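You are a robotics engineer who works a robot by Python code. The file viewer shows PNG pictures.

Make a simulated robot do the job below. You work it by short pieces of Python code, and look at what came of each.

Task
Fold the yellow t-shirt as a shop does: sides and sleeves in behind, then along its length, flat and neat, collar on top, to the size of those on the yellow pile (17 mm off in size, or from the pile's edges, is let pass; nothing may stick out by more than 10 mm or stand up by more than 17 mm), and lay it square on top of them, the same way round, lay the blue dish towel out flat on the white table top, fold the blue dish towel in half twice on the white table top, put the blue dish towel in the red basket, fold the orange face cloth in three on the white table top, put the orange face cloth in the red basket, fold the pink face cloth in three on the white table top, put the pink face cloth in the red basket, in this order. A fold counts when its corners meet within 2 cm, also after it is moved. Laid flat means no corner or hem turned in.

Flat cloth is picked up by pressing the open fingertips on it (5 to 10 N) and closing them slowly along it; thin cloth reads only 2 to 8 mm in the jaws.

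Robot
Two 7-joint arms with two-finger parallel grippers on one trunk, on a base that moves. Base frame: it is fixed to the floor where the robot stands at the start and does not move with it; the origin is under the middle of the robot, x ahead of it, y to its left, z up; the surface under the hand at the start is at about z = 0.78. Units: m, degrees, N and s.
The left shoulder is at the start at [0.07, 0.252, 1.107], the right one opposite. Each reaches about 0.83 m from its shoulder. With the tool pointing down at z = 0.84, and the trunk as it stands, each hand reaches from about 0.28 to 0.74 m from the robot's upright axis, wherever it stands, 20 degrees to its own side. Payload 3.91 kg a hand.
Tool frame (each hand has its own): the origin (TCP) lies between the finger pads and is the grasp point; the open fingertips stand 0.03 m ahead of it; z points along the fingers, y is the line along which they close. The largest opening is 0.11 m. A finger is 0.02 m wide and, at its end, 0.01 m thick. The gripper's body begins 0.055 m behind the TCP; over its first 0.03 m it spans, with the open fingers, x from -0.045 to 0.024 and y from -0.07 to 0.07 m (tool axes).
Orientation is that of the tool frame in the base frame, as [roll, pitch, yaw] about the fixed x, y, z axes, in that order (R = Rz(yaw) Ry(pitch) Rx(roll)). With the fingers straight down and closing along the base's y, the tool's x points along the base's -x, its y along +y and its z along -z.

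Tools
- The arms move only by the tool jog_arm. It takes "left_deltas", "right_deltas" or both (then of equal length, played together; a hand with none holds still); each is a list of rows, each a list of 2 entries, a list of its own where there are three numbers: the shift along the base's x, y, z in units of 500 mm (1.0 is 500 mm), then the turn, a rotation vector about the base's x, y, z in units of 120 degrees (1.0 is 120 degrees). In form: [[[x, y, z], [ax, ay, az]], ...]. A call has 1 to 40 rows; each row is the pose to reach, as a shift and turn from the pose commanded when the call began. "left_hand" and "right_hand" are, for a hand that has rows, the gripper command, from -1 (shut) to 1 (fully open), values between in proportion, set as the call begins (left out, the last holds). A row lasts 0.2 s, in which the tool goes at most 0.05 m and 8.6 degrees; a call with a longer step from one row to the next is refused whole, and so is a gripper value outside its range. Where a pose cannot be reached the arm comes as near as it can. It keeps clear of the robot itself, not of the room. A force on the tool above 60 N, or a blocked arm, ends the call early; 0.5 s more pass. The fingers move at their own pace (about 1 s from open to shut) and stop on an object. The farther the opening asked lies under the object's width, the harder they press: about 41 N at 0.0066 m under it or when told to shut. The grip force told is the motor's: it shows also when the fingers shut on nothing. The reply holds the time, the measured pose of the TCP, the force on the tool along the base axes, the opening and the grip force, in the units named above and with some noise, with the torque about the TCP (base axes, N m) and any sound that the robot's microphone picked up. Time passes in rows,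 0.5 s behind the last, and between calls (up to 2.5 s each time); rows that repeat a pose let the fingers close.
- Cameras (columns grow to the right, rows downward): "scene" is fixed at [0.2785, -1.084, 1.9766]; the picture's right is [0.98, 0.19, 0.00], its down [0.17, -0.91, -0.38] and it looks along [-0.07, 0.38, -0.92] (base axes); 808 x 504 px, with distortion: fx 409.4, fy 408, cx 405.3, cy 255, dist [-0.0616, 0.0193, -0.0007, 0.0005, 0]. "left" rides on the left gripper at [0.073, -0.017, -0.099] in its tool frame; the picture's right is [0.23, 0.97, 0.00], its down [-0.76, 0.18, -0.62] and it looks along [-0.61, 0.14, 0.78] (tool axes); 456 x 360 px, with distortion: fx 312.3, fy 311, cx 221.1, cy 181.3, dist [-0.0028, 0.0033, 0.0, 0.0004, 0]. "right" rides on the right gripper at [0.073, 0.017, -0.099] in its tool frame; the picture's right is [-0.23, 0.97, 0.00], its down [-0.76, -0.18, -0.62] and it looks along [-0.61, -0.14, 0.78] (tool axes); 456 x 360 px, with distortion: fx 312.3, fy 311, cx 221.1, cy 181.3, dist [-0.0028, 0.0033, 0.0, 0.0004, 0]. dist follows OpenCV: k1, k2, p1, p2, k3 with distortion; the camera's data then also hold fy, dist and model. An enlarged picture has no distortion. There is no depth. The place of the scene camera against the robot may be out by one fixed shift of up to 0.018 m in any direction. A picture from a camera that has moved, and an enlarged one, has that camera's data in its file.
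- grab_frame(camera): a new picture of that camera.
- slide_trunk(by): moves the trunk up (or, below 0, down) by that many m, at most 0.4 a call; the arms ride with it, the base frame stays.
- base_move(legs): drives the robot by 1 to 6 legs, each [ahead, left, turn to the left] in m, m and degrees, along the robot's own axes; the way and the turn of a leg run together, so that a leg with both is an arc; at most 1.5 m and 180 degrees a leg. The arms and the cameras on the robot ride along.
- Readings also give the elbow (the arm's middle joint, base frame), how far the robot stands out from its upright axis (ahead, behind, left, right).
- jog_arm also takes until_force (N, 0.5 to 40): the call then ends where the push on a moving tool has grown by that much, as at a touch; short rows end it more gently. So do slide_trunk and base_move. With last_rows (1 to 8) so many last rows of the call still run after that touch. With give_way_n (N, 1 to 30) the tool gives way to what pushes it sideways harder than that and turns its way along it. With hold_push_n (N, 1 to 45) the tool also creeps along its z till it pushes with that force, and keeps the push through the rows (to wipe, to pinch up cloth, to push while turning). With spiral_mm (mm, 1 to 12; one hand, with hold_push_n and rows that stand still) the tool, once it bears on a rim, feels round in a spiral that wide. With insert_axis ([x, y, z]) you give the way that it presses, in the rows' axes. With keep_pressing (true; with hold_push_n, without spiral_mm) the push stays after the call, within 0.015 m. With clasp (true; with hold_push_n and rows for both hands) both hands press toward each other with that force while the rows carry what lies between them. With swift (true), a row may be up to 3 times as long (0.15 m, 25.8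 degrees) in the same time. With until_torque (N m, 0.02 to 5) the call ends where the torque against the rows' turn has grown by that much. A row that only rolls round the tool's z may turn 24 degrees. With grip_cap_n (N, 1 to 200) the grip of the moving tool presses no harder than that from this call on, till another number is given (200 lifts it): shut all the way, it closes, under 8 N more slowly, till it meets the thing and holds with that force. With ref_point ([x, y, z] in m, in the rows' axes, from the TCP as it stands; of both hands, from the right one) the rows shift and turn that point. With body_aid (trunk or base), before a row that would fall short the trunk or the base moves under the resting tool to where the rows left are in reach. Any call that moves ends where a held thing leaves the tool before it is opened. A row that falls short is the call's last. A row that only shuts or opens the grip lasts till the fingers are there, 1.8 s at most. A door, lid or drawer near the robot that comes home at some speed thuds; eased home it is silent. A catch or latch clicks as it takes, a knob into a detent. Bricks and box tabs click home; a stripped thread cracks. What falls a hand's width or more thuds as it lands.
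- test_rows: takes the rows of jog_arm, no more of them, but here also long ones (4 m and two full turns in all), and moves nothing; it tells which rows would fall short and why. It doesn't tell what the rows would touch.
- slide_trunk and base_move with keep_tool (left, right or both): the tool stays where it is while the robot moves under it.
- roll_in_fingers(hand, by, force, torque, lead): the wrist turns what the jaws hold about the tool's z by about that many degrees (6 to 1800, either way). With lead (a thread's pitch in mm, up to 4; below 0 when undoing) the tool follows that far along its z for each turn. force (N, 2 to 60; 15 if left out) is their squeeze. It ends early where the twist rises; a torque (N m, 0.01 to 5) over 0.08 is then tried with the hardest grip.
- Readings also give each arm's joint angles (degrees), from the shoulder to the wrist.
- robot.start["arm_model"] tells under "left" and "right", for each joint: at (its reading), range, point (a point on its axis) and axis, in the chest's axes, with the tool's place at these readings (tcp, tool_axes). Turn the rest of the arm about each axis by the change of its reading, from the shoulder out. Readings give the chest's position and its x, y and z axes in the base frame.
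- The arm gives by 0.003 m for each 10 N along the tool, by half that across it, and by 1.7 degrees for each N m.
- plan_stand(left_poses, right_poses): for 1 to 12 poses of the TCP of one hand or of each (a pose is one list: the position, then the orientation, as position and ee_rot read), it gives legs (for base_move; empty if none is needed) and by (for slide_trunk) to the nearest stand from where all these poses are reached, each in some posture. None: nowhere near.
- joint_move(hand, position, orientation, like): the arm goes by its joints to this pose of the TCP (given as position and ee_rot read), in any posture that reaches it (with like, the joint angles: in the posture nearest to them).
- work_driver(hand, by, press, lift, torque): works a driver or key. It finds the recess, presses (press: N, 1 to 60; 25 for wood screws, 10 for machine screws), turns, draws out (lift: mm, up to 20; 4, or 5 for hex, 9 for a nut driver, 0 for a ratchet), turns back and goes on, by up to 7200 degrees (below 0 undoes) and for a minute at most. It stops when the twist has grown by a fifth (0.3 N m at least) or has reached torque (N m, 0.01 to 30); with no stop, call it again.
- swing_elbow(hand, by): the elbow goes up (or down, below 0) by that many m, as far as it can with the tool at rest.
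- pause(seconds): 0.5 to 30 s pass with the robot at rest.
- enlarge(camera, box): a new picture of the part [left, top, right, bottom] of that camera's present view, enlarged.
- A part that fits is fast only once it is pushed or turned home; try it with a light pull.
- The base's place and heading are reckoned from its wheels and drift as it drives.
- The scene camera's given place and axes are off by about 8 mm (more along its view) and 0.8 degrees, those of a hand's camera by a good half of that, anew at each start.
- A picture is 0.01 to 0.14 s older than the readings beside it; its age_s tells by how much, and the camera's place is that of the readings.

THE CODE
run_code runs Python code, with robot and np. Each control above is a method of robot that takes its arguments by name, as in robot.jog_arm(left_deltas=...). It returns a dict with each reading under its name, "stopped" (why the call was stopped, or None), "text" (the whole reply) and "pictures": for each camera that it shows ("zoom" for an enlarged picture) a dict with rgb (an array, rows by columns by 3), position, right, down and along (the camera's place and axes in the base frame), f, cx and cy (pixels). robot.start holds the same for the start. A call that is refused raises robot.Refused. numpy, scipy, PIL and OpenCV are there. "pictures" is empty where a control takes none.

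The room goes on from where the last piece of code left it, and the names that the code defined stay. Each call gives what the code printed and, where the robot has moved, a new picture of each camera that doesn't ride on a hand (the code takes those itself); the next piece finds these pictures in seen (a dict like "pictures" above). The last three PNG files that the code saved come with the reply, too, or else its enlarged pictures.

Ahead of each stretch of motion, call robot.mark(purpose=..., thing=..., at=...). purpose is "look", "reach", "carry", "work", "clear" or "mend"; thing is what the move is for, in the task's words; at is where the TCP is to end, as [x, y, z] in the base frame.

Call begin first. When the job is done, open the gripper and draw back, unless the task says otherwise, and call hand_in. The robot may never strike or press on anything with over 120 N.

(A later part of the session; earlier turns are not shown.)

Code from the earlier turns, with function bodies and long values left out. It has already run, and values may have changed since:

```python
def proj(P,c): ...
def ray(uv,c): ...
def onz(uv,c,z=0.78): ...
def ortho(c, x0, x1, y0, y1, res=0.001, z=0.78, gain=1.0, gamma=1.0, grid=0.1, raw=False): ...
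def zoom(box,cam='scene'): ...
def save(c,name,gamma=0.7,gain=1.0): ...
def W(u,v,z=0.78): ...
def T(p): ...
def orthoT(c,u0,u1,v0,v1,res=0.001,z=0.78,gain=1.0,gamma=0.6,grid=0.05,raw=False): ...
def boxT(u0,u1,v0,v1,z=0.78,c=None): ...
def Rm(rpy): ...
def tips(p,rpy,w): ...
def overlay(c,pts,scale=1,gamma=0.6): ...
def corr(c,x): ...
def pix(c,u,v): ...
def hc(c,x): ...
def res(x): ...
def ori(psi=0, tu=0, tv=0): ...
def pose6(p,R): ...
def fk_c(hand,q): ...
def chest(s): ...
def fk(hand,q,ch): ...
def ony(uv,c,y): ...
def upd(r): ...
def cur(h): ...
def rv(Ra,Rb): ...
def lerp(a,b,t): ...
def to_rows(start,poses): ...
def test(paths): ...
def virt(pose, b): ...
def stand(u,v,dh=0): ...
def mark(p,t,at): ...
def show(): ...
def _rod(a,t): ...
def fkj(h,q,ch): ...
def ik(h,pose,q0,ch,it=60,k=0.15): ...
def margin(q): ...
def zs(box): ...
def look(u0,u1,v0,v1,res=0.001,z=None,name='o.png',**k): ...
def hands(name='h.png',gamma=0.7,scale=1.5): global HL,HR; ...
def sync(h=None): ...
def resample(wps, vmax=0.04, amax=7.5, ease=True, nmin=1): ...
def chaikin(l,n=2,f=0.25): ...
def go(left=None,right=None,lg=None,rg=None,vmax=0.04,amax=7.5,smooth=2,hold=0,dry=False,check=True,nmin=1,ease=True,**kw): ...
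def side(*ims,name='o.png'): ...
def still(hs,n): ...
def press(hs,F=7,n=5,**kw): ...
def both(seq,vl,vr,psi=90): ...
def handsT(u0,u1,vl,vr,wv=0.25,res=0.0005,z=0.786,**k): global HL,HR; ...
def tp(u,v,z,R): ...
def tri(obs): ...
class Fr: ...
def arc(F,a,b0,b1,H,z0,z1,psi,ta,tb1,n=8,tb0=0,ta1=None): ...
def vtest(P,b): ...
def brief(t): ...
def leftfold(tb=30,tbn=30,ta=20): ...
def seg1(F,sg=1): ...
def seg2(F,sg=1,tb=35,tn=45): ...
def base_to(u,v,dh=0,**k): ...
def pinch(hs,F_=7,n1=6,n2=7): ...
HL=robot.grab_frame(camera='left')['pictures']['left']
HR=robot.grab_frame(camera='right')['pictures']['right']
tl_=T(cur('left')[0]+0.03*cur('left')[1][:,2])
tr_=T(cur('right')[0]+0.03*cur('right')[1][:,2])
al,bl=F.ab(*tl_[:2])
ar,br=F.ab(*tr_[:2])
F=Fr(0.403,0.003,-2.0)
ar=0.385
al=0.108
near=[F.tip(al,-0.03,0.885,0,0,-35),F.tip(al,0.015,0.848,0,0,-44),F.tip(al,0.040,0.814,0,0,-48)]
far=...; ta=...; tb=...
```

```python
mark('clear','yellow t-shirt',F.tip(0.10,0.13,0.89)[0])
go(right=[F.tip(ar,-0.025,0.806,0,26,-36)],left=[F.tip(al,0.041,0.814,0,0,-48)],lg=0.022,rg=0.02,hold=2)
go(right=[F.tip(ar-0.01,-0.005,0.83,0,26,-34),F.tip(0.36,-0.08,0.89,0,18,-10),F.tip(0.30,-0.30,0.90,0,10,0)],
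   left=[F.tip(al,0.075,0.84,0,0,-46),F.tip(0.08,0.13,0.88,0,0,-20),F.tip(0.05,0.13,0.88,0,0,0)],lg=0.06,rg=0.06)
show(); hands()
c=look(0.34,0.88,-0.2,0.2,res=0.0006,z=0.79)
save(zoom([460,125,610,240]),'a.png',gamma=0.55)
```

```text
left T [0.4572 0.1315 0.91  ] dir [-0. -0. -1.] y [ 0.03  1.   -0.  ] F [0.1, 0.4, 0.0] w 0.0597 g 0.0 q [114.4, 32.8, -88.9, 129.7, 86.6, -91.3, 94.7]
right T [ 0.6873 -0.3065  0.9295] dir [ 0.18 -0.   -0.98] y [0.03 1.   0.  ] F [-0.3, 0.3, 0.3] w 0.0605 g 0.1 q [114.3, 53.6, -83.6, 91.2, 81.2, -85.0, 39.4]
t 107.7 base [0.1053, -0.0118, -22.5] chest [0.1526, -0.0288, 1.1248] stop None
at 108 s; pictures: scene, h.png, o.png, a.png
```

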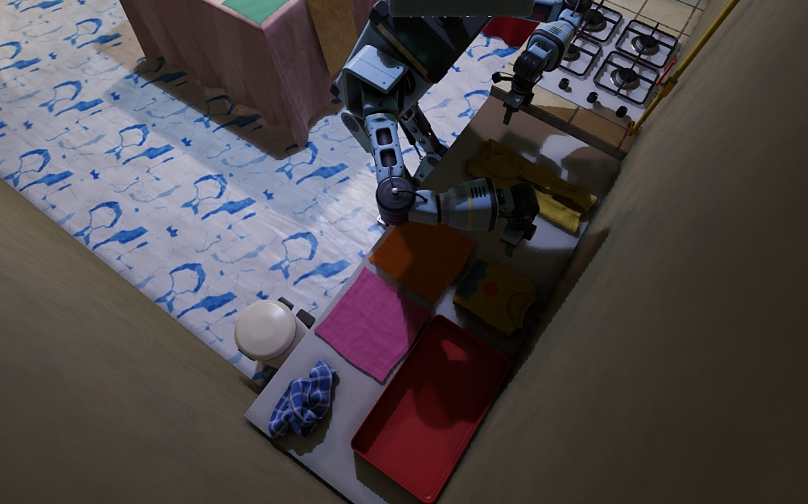

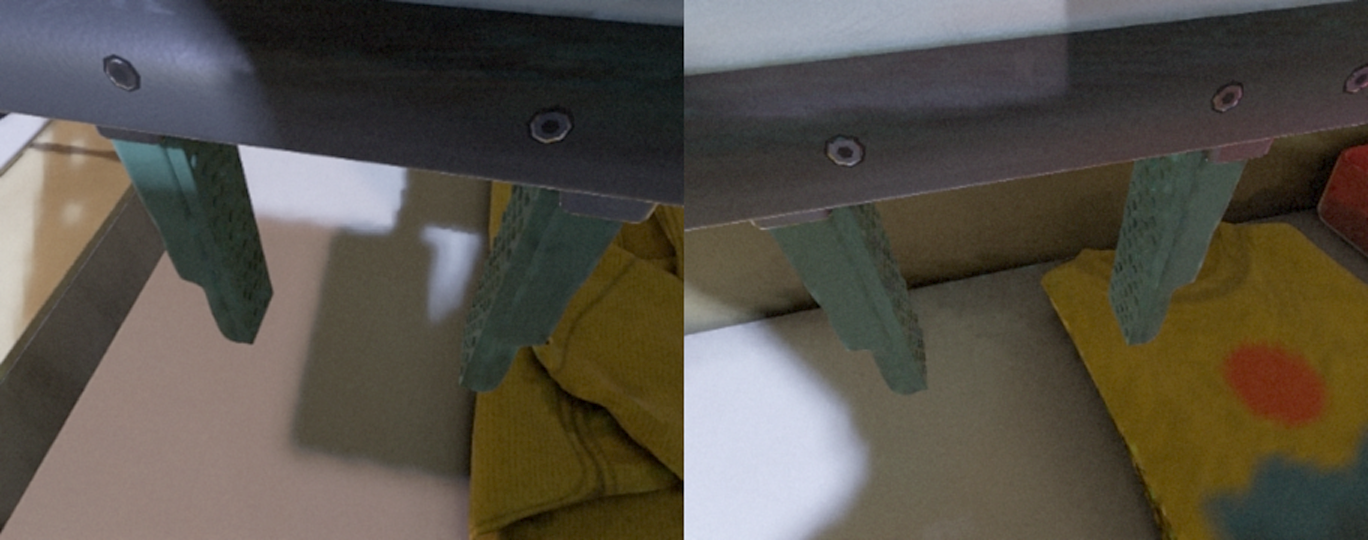

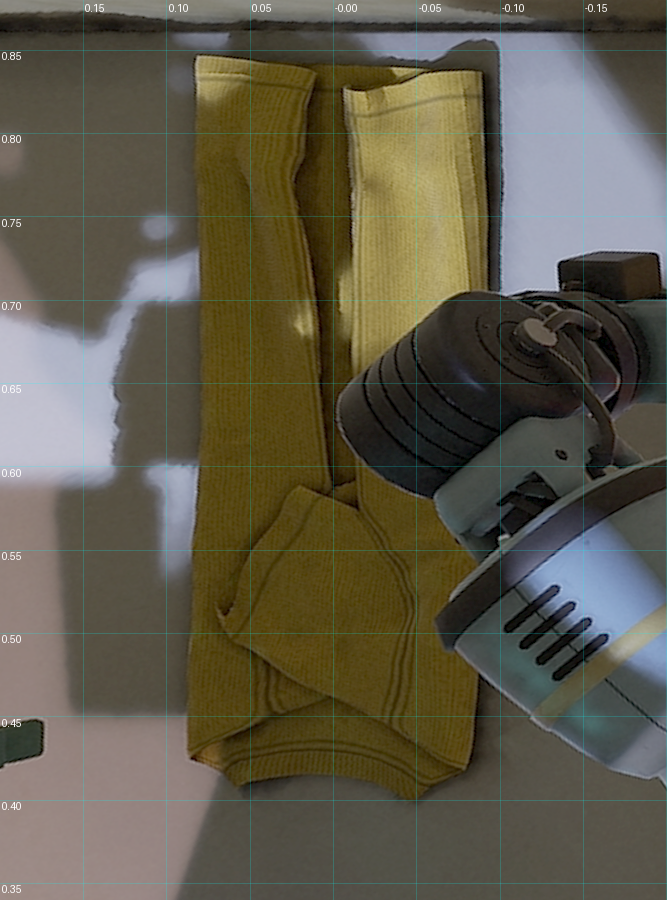

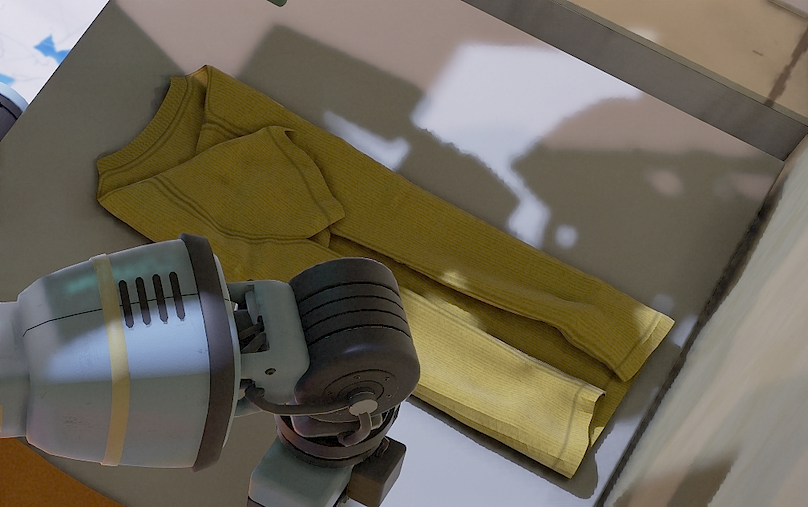

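```python
mark('work','yellow t-shirt',W(0.745,0.068,0.82))
Rl,Rr=F.R(-90),F.R(90)
go(left=[tp(0.62,0.09,0.87,F.R(-55)),tp(0.742,0.067,0.835,Rl),tp(0.742,0.067,0.797,Rl)],right=[tp(0.72,-0.16,0.87,F.R(55)),tp(0.742,-0.083,0.835,Rr),tp(0.742,-0.083,0.797,Rr)],lg=0.11,rg=0.11)
hands('h0.png')
press(('left','right'),10,5); show(); hands('h1.png')
go(left=[tp(0.742,0.067,0.825,Rl),tp(0.682,0.067,0.83,Rl)],right=[tp(0.742,-0.083,0.825,Rr),tp(0.682,-0.083,0.83,Rr)])
hands()
```

```text
left T [0.7414 0.0674 0.8164] dir [-0. -0. -1.] y [ 1.   -0.03 -0.  ] F [1.4, 0.2, 9.5] w 0.11 g 0.0 q [108.1, -1.6, -90.7, 39.3, 83.7, -81.6, -50.5]
right T [ 0.7422 -0.0822  0.8174] dir [-0. -0. -1.] y [-1.    0.03  0.  ] F [-1.1, -1.3, 9.8] w 0.11 g 0.0 q [108.1, 12.4, -90.4, 53.1, 83.3, -81.9, -46.5]
t 112.2 base [0.1053, -0.0118, -22.5] chest [0.1516, -0.0285, 1.1244] stop None
at 114 s; pictures: scene, h0.png, h1.png, h.png
```

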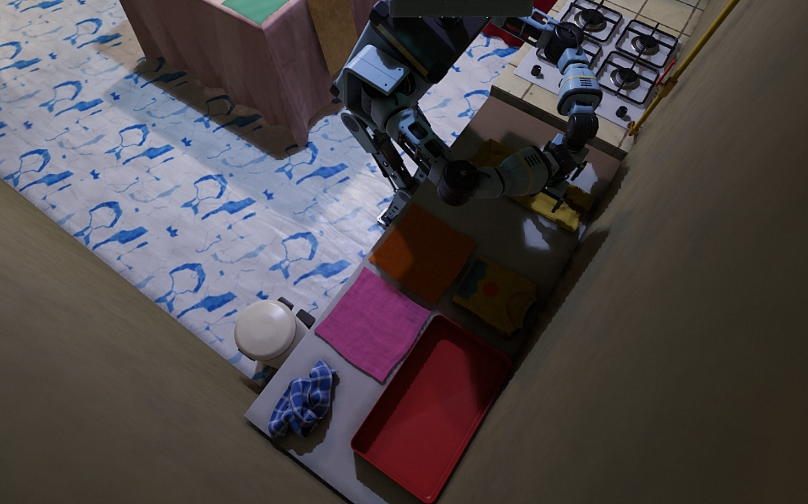

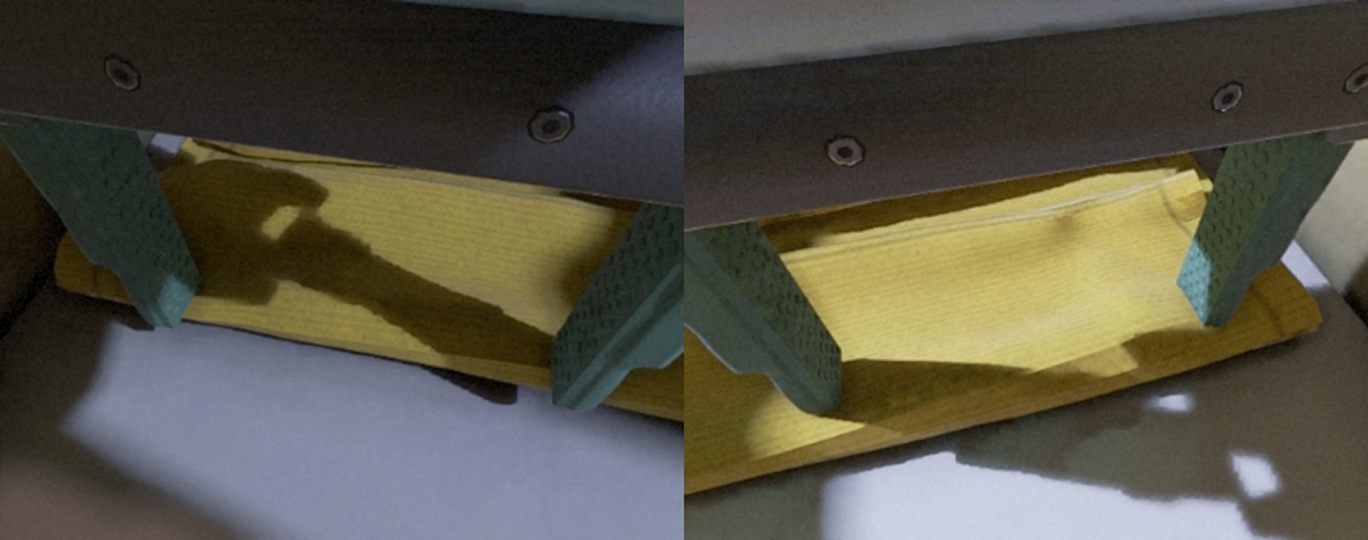

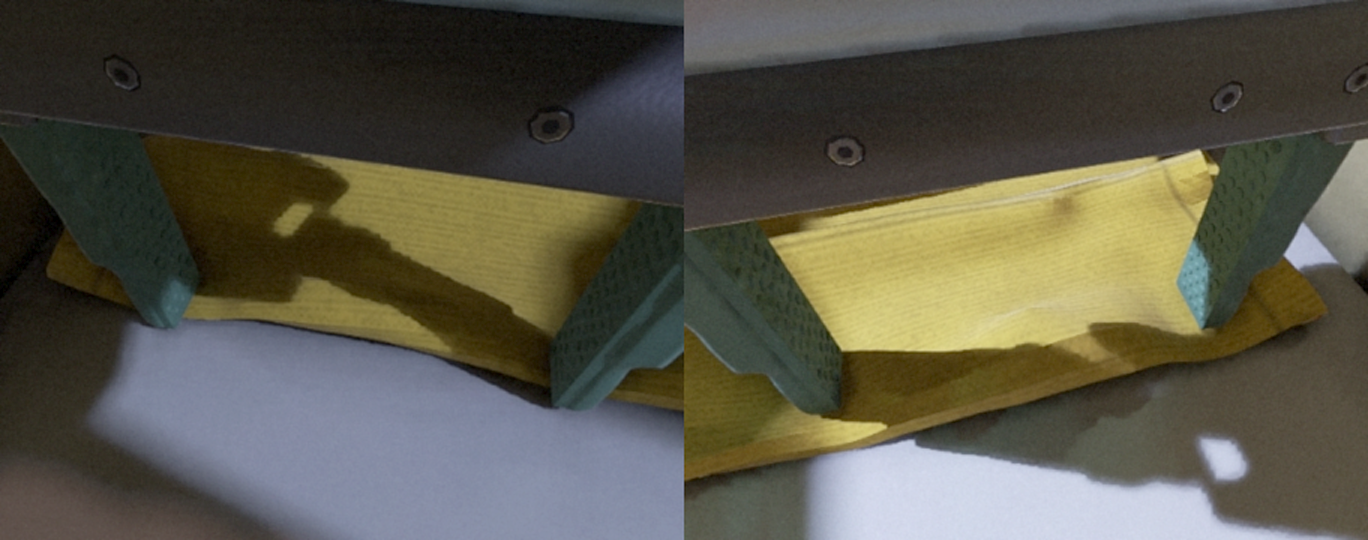

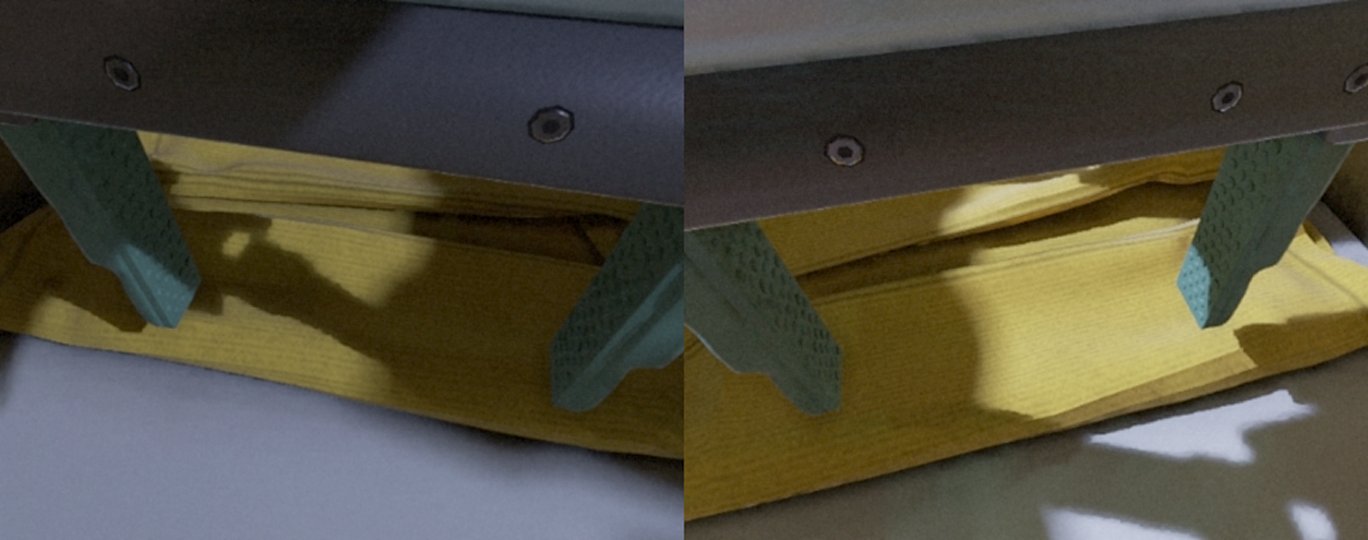

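```python
c=look(0.64,0.88,-0.14,0.14,res=0.0004,z=0.79,grid=0.02)
side(orthoT(HL,0.56,0.86,-0.10,0.14,res=0.0005,z=0.79,grid=0.02),orthoT(HR,0.56,0.86,-0.16,0.08,res=0.0005,z=0.79,grid=0.02),name='ho.png')
```

```text
at 114 s; pictures: o.png, ho.png
```

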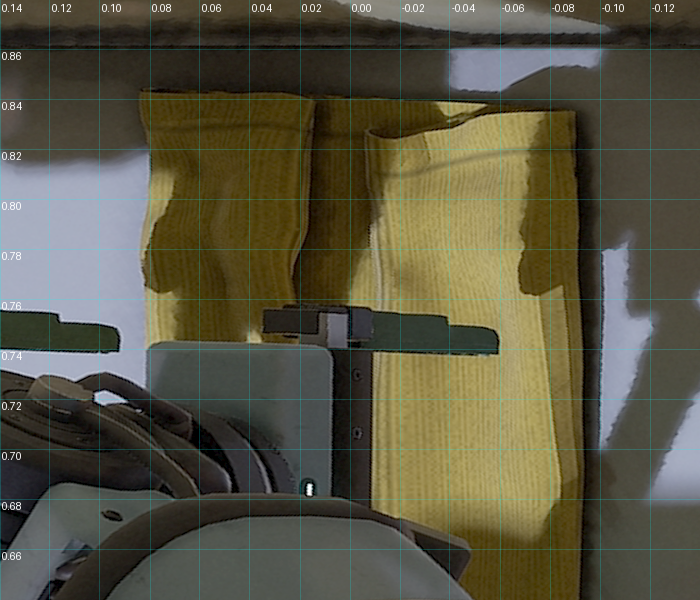

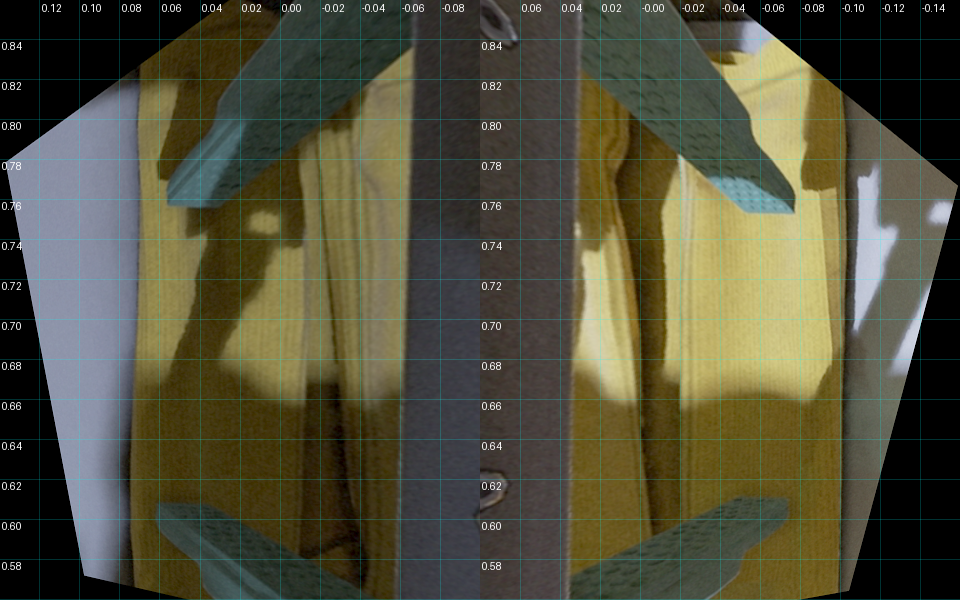

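```python
mark('reach','yellow t-shirt',W(0.424,0.068,0.816))
go(left=[tp(0.50,0.07,0.85,Rl),tp(0.425,0.070,0.83,Rl)],right=[tp(0.50,-0.075,0.85,Rr),tp(0.419,-0.072,0.83,Rr)],lg=0.031,rg=0.031,vmax=0.035)
show(); hands()
side(orthoT(HL,0.34,0.54,-0.06,0.14,res=0.0004,z=0.787,grid=0.02),orthoT(HR,0.34,0.54,-0.14,0.06,res=0.0004,z=0.787,grid=0.02),name='ho.png')
```

```text
left T [0.4242 0.0706 0.8554] dir [ 0.  0. -1.] y [ 1.   -0.04  0.  ] F [-0.1, 0.1, 0.3] w 0.046 g 0.1 q [107.8, 20.2, -94.1, 126.9, 77.2, -90.1, 14.8]
right T [ 0.4183 -0.0723  0.8546] dir [ 0.01  0.   -1.  ] y [-1.    0.04 -0.01] F [-0.3, -0.3, 0.1] w 0.0441 g 0.0 q [106.7, 33.7, -93.9, 136.2, 75.1, -89.9, 15.1]
t 116.1 base [0.1053, -0.0118, -22.5] chest [0.1527, -0.0289, 1.1246] stop None
at 116 s; pictures: scene, h.png, ho.png
```

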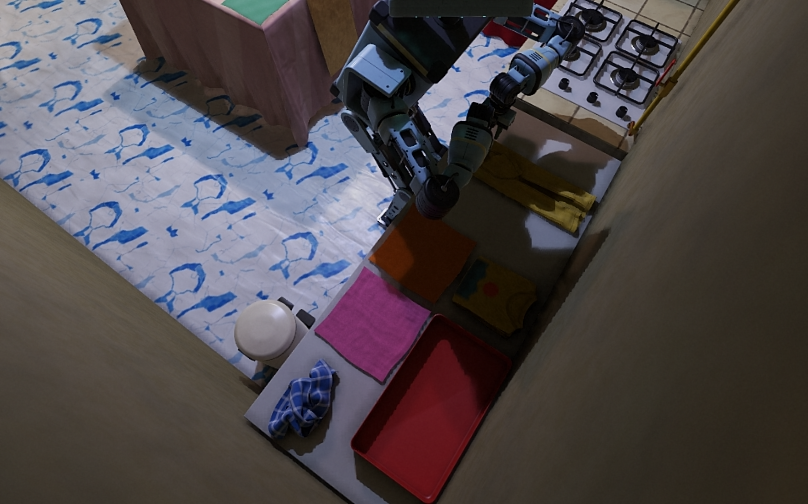

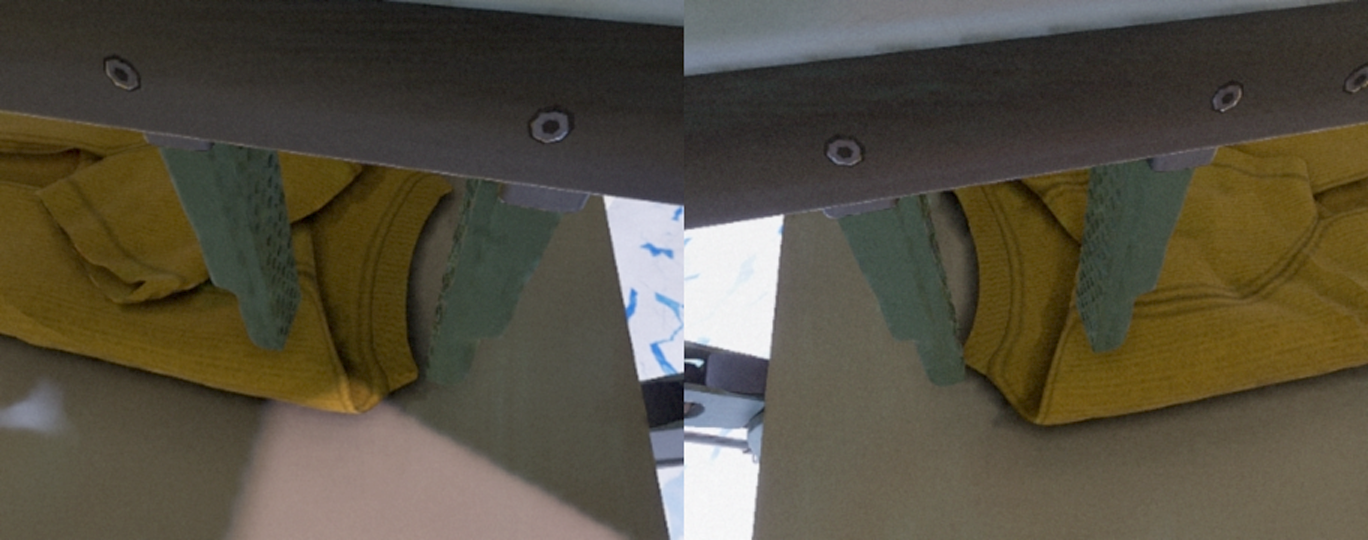

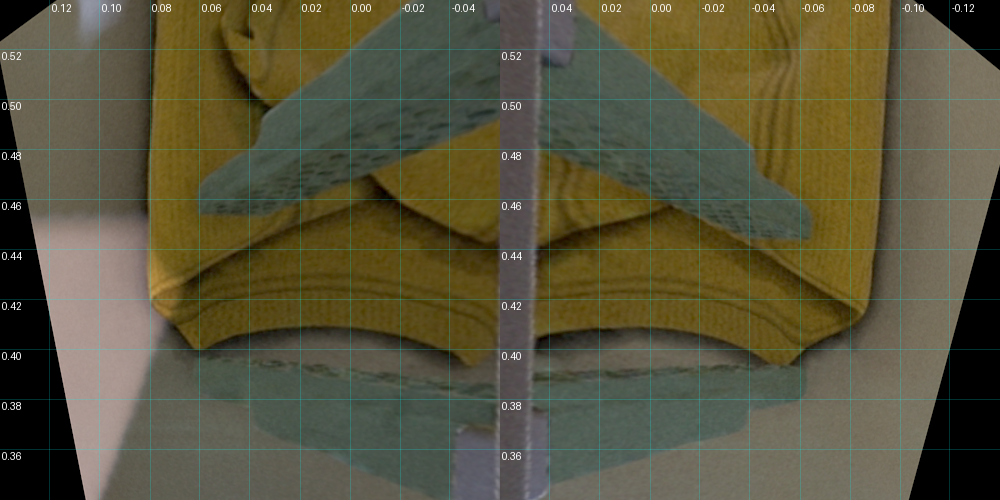

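```python
go(left=[tp(0.418,0.070,0.796,Rl)],right=[tp(0.4135,-0.074,0.796,Rr)],vmax=0.025)
pinch(('left','right'))
show(); hands()
```

```text
tips at {'left': 0.7862, 'right': 0.7844} {'left': [0.0, 1.2, 5.6], 'right': [-0.5, -1.0, 9.5]} widths {'left': 0.0008, 'right': 0.0}
left T [0.4188 0.0694 0.8161] dir [ 0.01 -0.   -1.  ] y [ 1.   -0.04  0.01] F [0.4, -0.6, 7.4] w 0.0008 g 1.0 q [103.7, 20.1, -98.0, 125.6, 70.7, -87.7, 14.6]
right T [ 0.4138 -0.0742  0.8149] dir [ 0. -0. -1.] y [-1.    0.04 -0.  ] F [-0.2, -0.8, 5.4] w 0.0 g 1.8 q [102.1, 33.9, -97.7, 134.4, 68.2, -87.9, 14.2]
t 125.5 base [0.1052, -0.0118, -22.5] chest [0.152, -0.0289, 1.1247] stop None
at 126 s; pictures: scene, h.png
```

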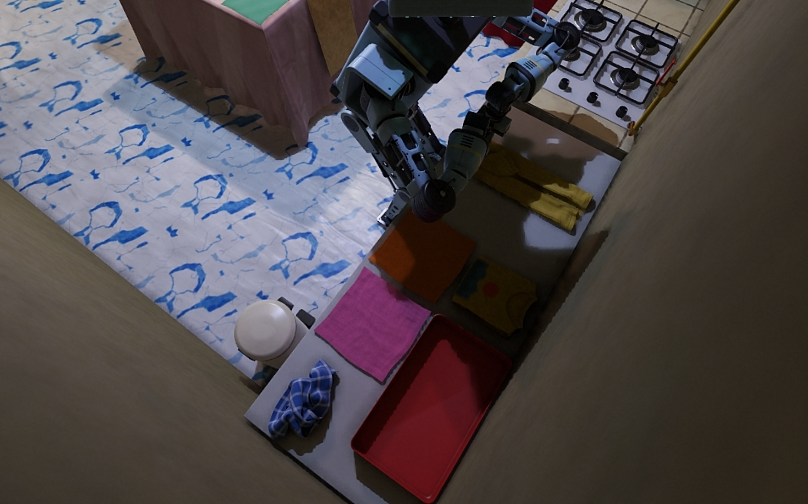

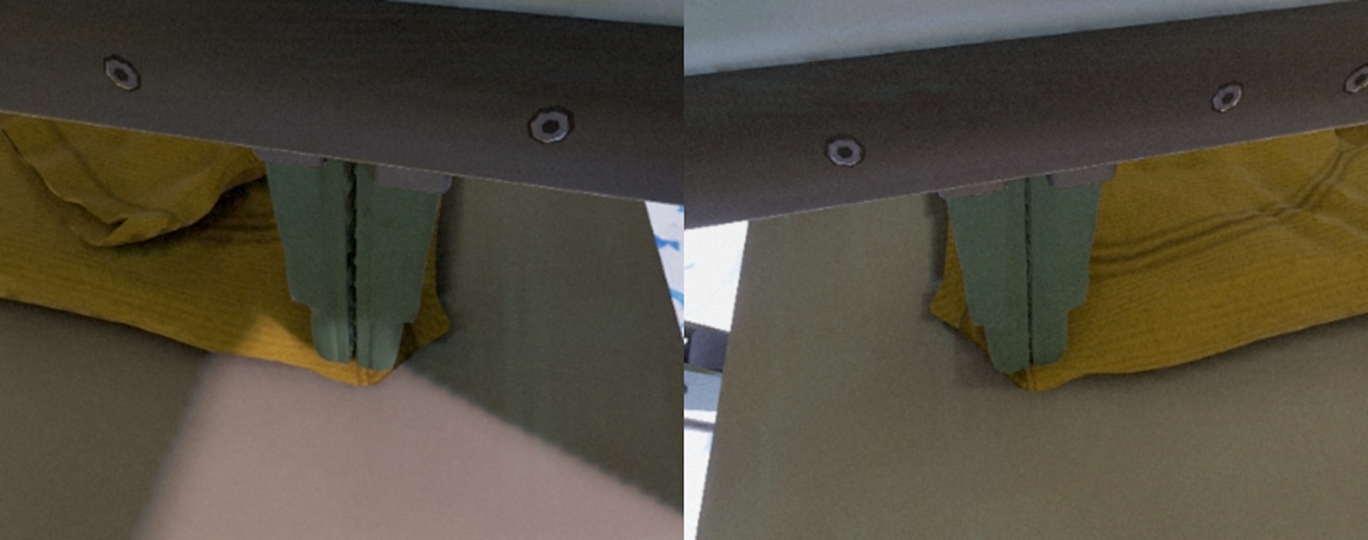

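```python
mark('mend','yellow t-shirt',W(0.436,0.072,0.816))
go(left=[tp(0.419,0.070,0.812,Rl),tp(0.437,0.072,0.812,Rl)],right=[tp(0.414,-0.074,0.812,Rr),tp(0.432,-0.076,0.812,Rr)],vmax=0.02)
go(left=[tp(0.437,0.072,0.797,Rl)],right=[tp(0.432,-0.076,0.797,Rr)],lg=0.027,rg=0.027,grip_cap_n=25,nmin=3,vmax=0.02)
hands('h0.png')
pinch(('left','right'),8)
show(); hands()
```

```text
tips at {'left': 0.7866, 'right': 0.7855} {'left': [0.4, 1.3, 7.7], 'right': [-0.4, -0.5, 6.8]} widths {'left': 0.0004, 'right': 0.0039}
left T [0.4367 0.0726 0.8164] dir [-0.  0. -1.] y [ 1.   -0.04 -0.  ] F [0.9, -0.5, 7.8] w 0.0004 g 1.8 q [103.7, 21.1, -96.9, 122.9, 71.8, -87.6, 10.7]
right T [ 0.4317 -0.0763  0.8155] dir [ 0.01  0.   -1.  ] y [-1.    0.03 -0.01] F [1.1, -0.9, 8.0] w 0.0039 g 8.7 q [102.1, 34.7, -96.4, 131.8, 68.9, -87.4, 10.2]
t 135.6 base [0.1053, -0.0118, -22.5] chest [0.1521, -0.0287, 1.1247] stop None
at 136 s; pictures: scene, h0.png, h.png
```

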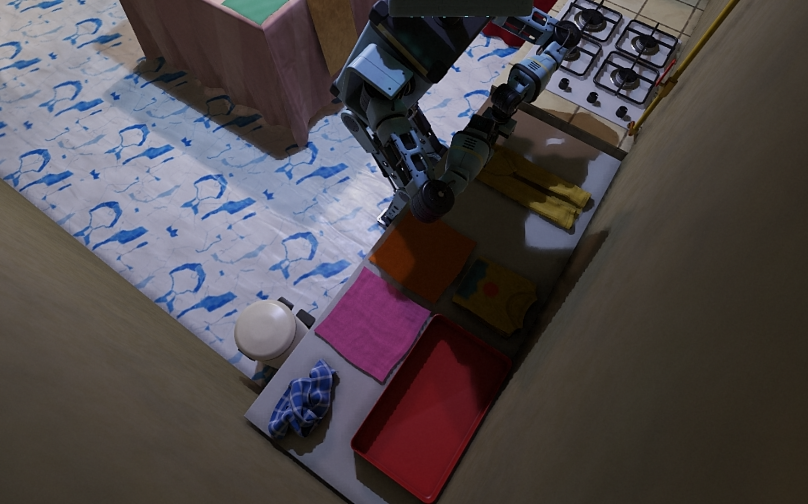

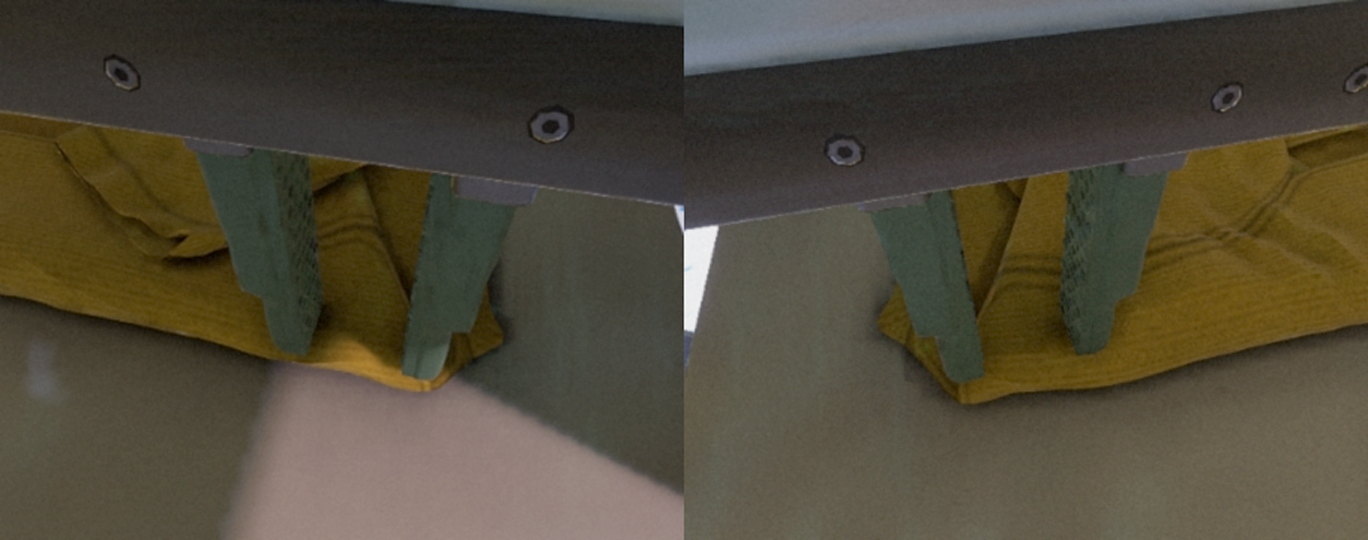

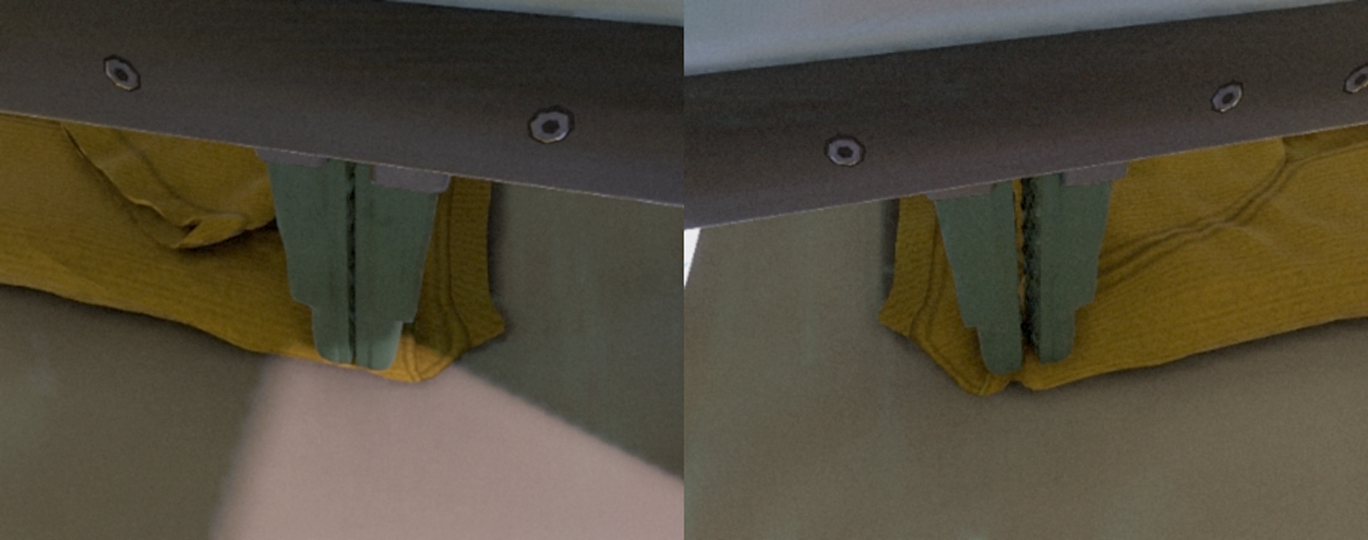

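```python
show()
mark('mend','yellow t-shirt',W(0.445,0.064,0.816))
go(left=[tp(0.437,0.072,0.812,Rl),tp(0.444,0.066,0.815,Rl)],vmax=0.02)
go(left=[tp(0.446,0.066,0.806,Rl)],lg=0.038,grip_cap_n=25,nmin=3,vmax=0.02)
hands()
side(orthoT(HL,0.36,0.54,-0.04,0.14,res=0.0004,z=0.788,grid=0.02),orthoT(HR,0.36,0.54,-0.14,0.04,res=0.0004,z=0.788,grid=0.02),name='ho.png')
show()
```

```text
left T [0.4367 0.0726 0.8164] dir [-0.  0. -1.] y [ 1.   -0.04 -0.  ] F [0.9, -0.5, 7.8] w 0.0004 g 1.8 q [103.7, 21.1, -96.9, 122.9, 71.8, -87.6, 10.7]
right T [ 0.4317 -0.0763  0.8155] dir [ 0.01  0.   -1.  ] y [-1.    0.03 -0.01] F [1.1, -0.9, 8.0] w 0.0039 g 8.7 q [102.1, 34.7, -96.4, 131.8, 68.9, -87.4, 10.2]
t 135.6 base [0.1053, -0.0118, -22.5] chest [0.1521, -0.0287, 1.1247] stop None
STOPPED stopped in row 3 (left hand): the held thing left the tool; the commanded pose is now the measured one
left T [0.4456 0.0666 0.8362] dir [-0. -0. -1.] y [ 1.   -0.04  0.  ] F [0.0, 0.3, 0.2] w 0.0378 g 0.1 q [105.4, 20.3, -94.4, 122.0, 74.7, -89.0, 9.9]
right T [ 0.4319 -0.076   0.8161] dir [ 0.01  0.   -1.  ] y [-1.    0.03 -0.01] F [0.3, -0.2, 2.3] w 0.0035 g 7.6 q [102.2, 34.7, -96.3, 131.9, 69.0, -87.5, 10.3]
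t 137.8 base [0.1052, -0.0118, -22.5] chest [0.1524, -0.0288, 1.1247] stop None
at 138 s; pictures: scene, h.png, ho.png
```

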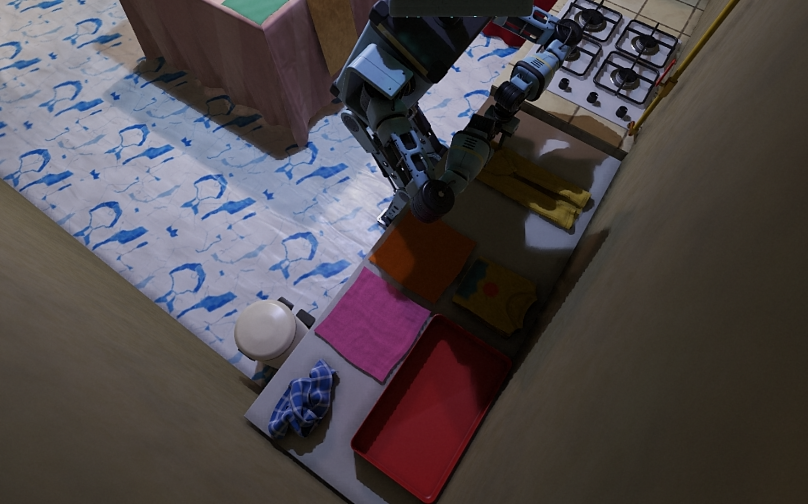

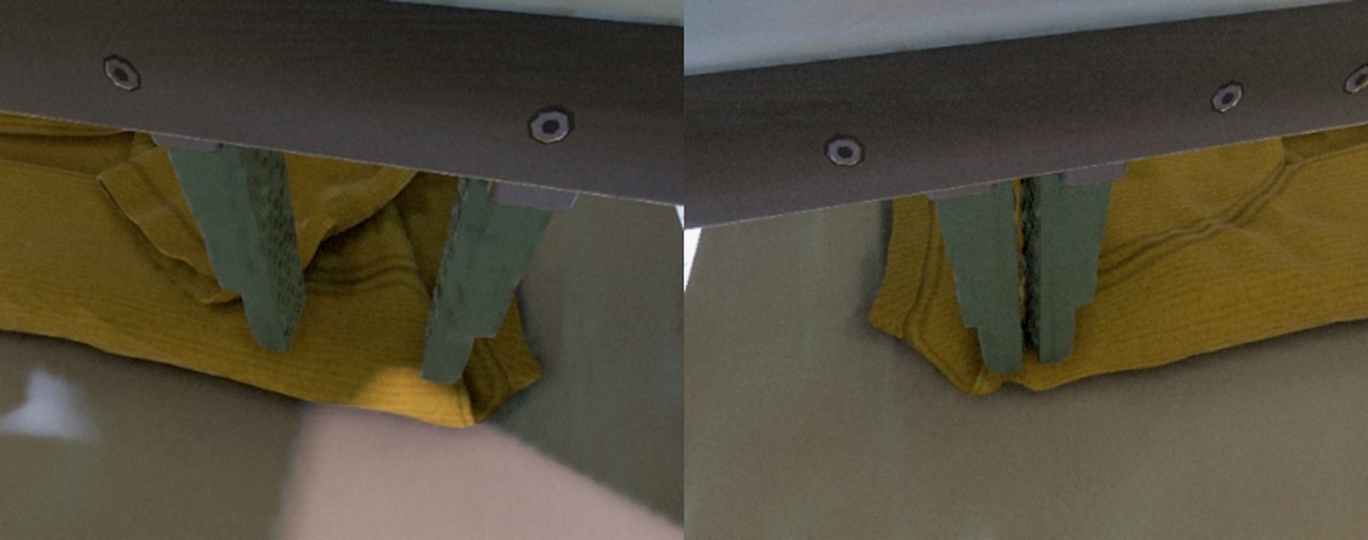

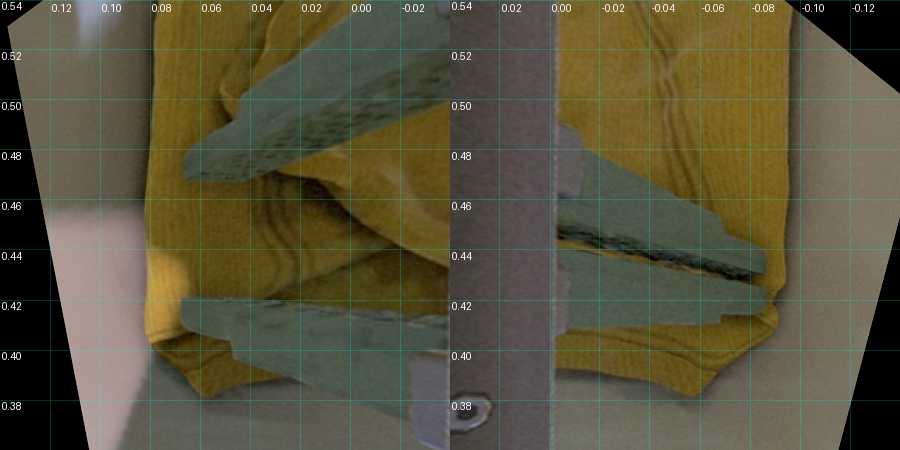

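```python
go(left=[tp(0.442,0.063,0.795,Rl)],vmax=0.02)
pinch(('left',),9,n1=5,n2=8)
show(); hands()
```

```text
tips at {'left': 0.7866} {'left': [0.0, 1.3, 8.0]} widths {'left': 0.0047}
left T [0.4421 0.0624 0.8164] dir [ 0.01  0.   -1.  ] y [ 1.   -0.04  0.01] F [0.2, 1.1, 9.9] w 0.0047 g 13.4 q [103.3, 19.3, -96.2, 120.9, 71.6, -88.2, 10.3]
right T [ 0.4315 -0.0761  0.8161] dir [ 0.01  0.   -1.  ] y [-1.    0.03 -0.01] F [0.2, -0.3, 2.4] w 0.0035 g 7.7 q [102.2, 34.7, -96.3, 131.9, 69.0, -87.5, 10.3]
t 143.9 base [0.1053, -0.0118, -22.5] chest [0.1521, -0.0287, 1.1247] stop None
at 144 s; pictures: scene, h.png
```

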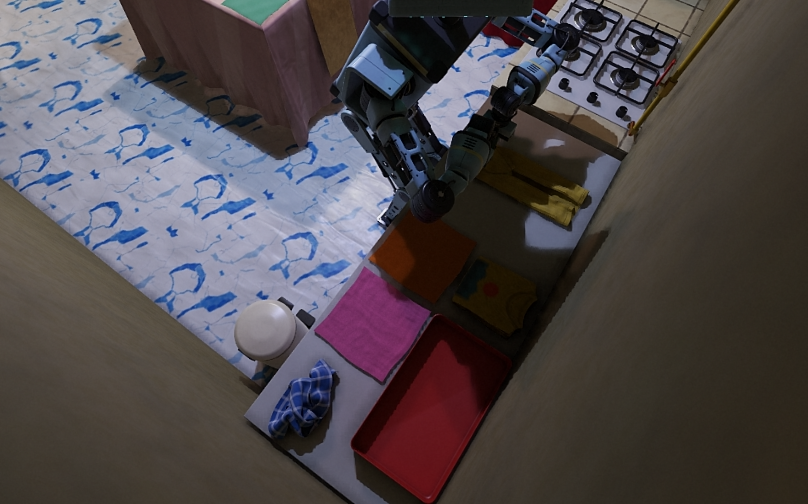

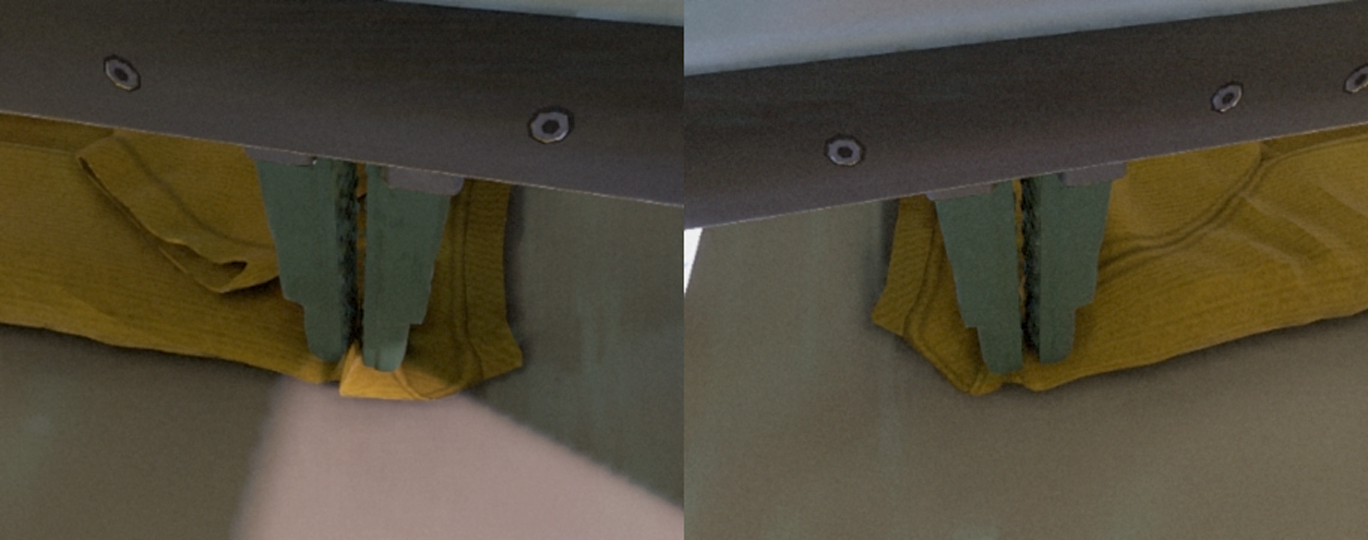

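```python
mark('work','yellow t-shirt',W(0.45,0.062,0.84))
go(left=[tp(0.442,0.0625,0.80,Rl),tp(0.44,0.0625,0.84,Rl),tp(0.435,0.0625,0.90,Rl)],right=[tp(0.4315,-0.076,0.80,Rr),tp(0.431,-0.076,0.845,Rr),tp(0.431,-0.076,0.908,Rr)],vmax=0.022,lg=0,rg=0,grip_cap_n=25)
show(); hands('h0.png')
base_to(-0.025,0.03)
show(); hands()
c=look(0.22,0.88,-0.2,0.2,res=0.0007,z=0.79)
```

```text
left T [0.4349 0.0631 0.9269] dir [-0.01 -0.01 -1.  ] y [ 1.   -0.03 -0.01] F [-0.1, -0.2, -0.1] w 0.0039 g 25.8 q [112.2, 19.2, -84.0, 125.8, 87.6, -96.1, 14.2]
right T [ 0.4317 -0.0766  0.9384] dir [-0.  0. -1.] y [-1.    0.04  0.  ] F [-0.3, 0.1, 0.0] w 0.0027 g 26.0 q [114.6, 34.4, -83.3, 135.6, 90.9, -95.5, 13.3]
t 145.9 base [0.1052, -0.0118, -22.5] chest [0.1524, -0.0289, 1.1251] stop None
base at [-0.023  0.032  0.   ] -22.7
left T [0.3098 0.0636 0.9269] dir [-0.01 -0.01 -1.  ] y [ 1.   -0.03 -0.01] F [-0.1, 0.1, 0.2] w 0.0039 g 26.4 q [112.2, 19.2, -84.0, 125.7, 87.5, -96.1, 14.2]
right T [ 0.306  -0.0764  0.9384] dir [-0.  0. -1.] y [-1.    0.04  0.  ] F [-0.2, -0.1, 0.3] w 0.0027 g 25.9 q [114.5, 34.4, -83.3, 135.6, 90.9, -95.4, 13.3]
t 147.5 base [-0.0089, 0.0389, -22.7] chest [0.037, 0.0199, 1.1251] stop None
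at 148 s; pictures: scene, h0.png, h.png, o.png
```

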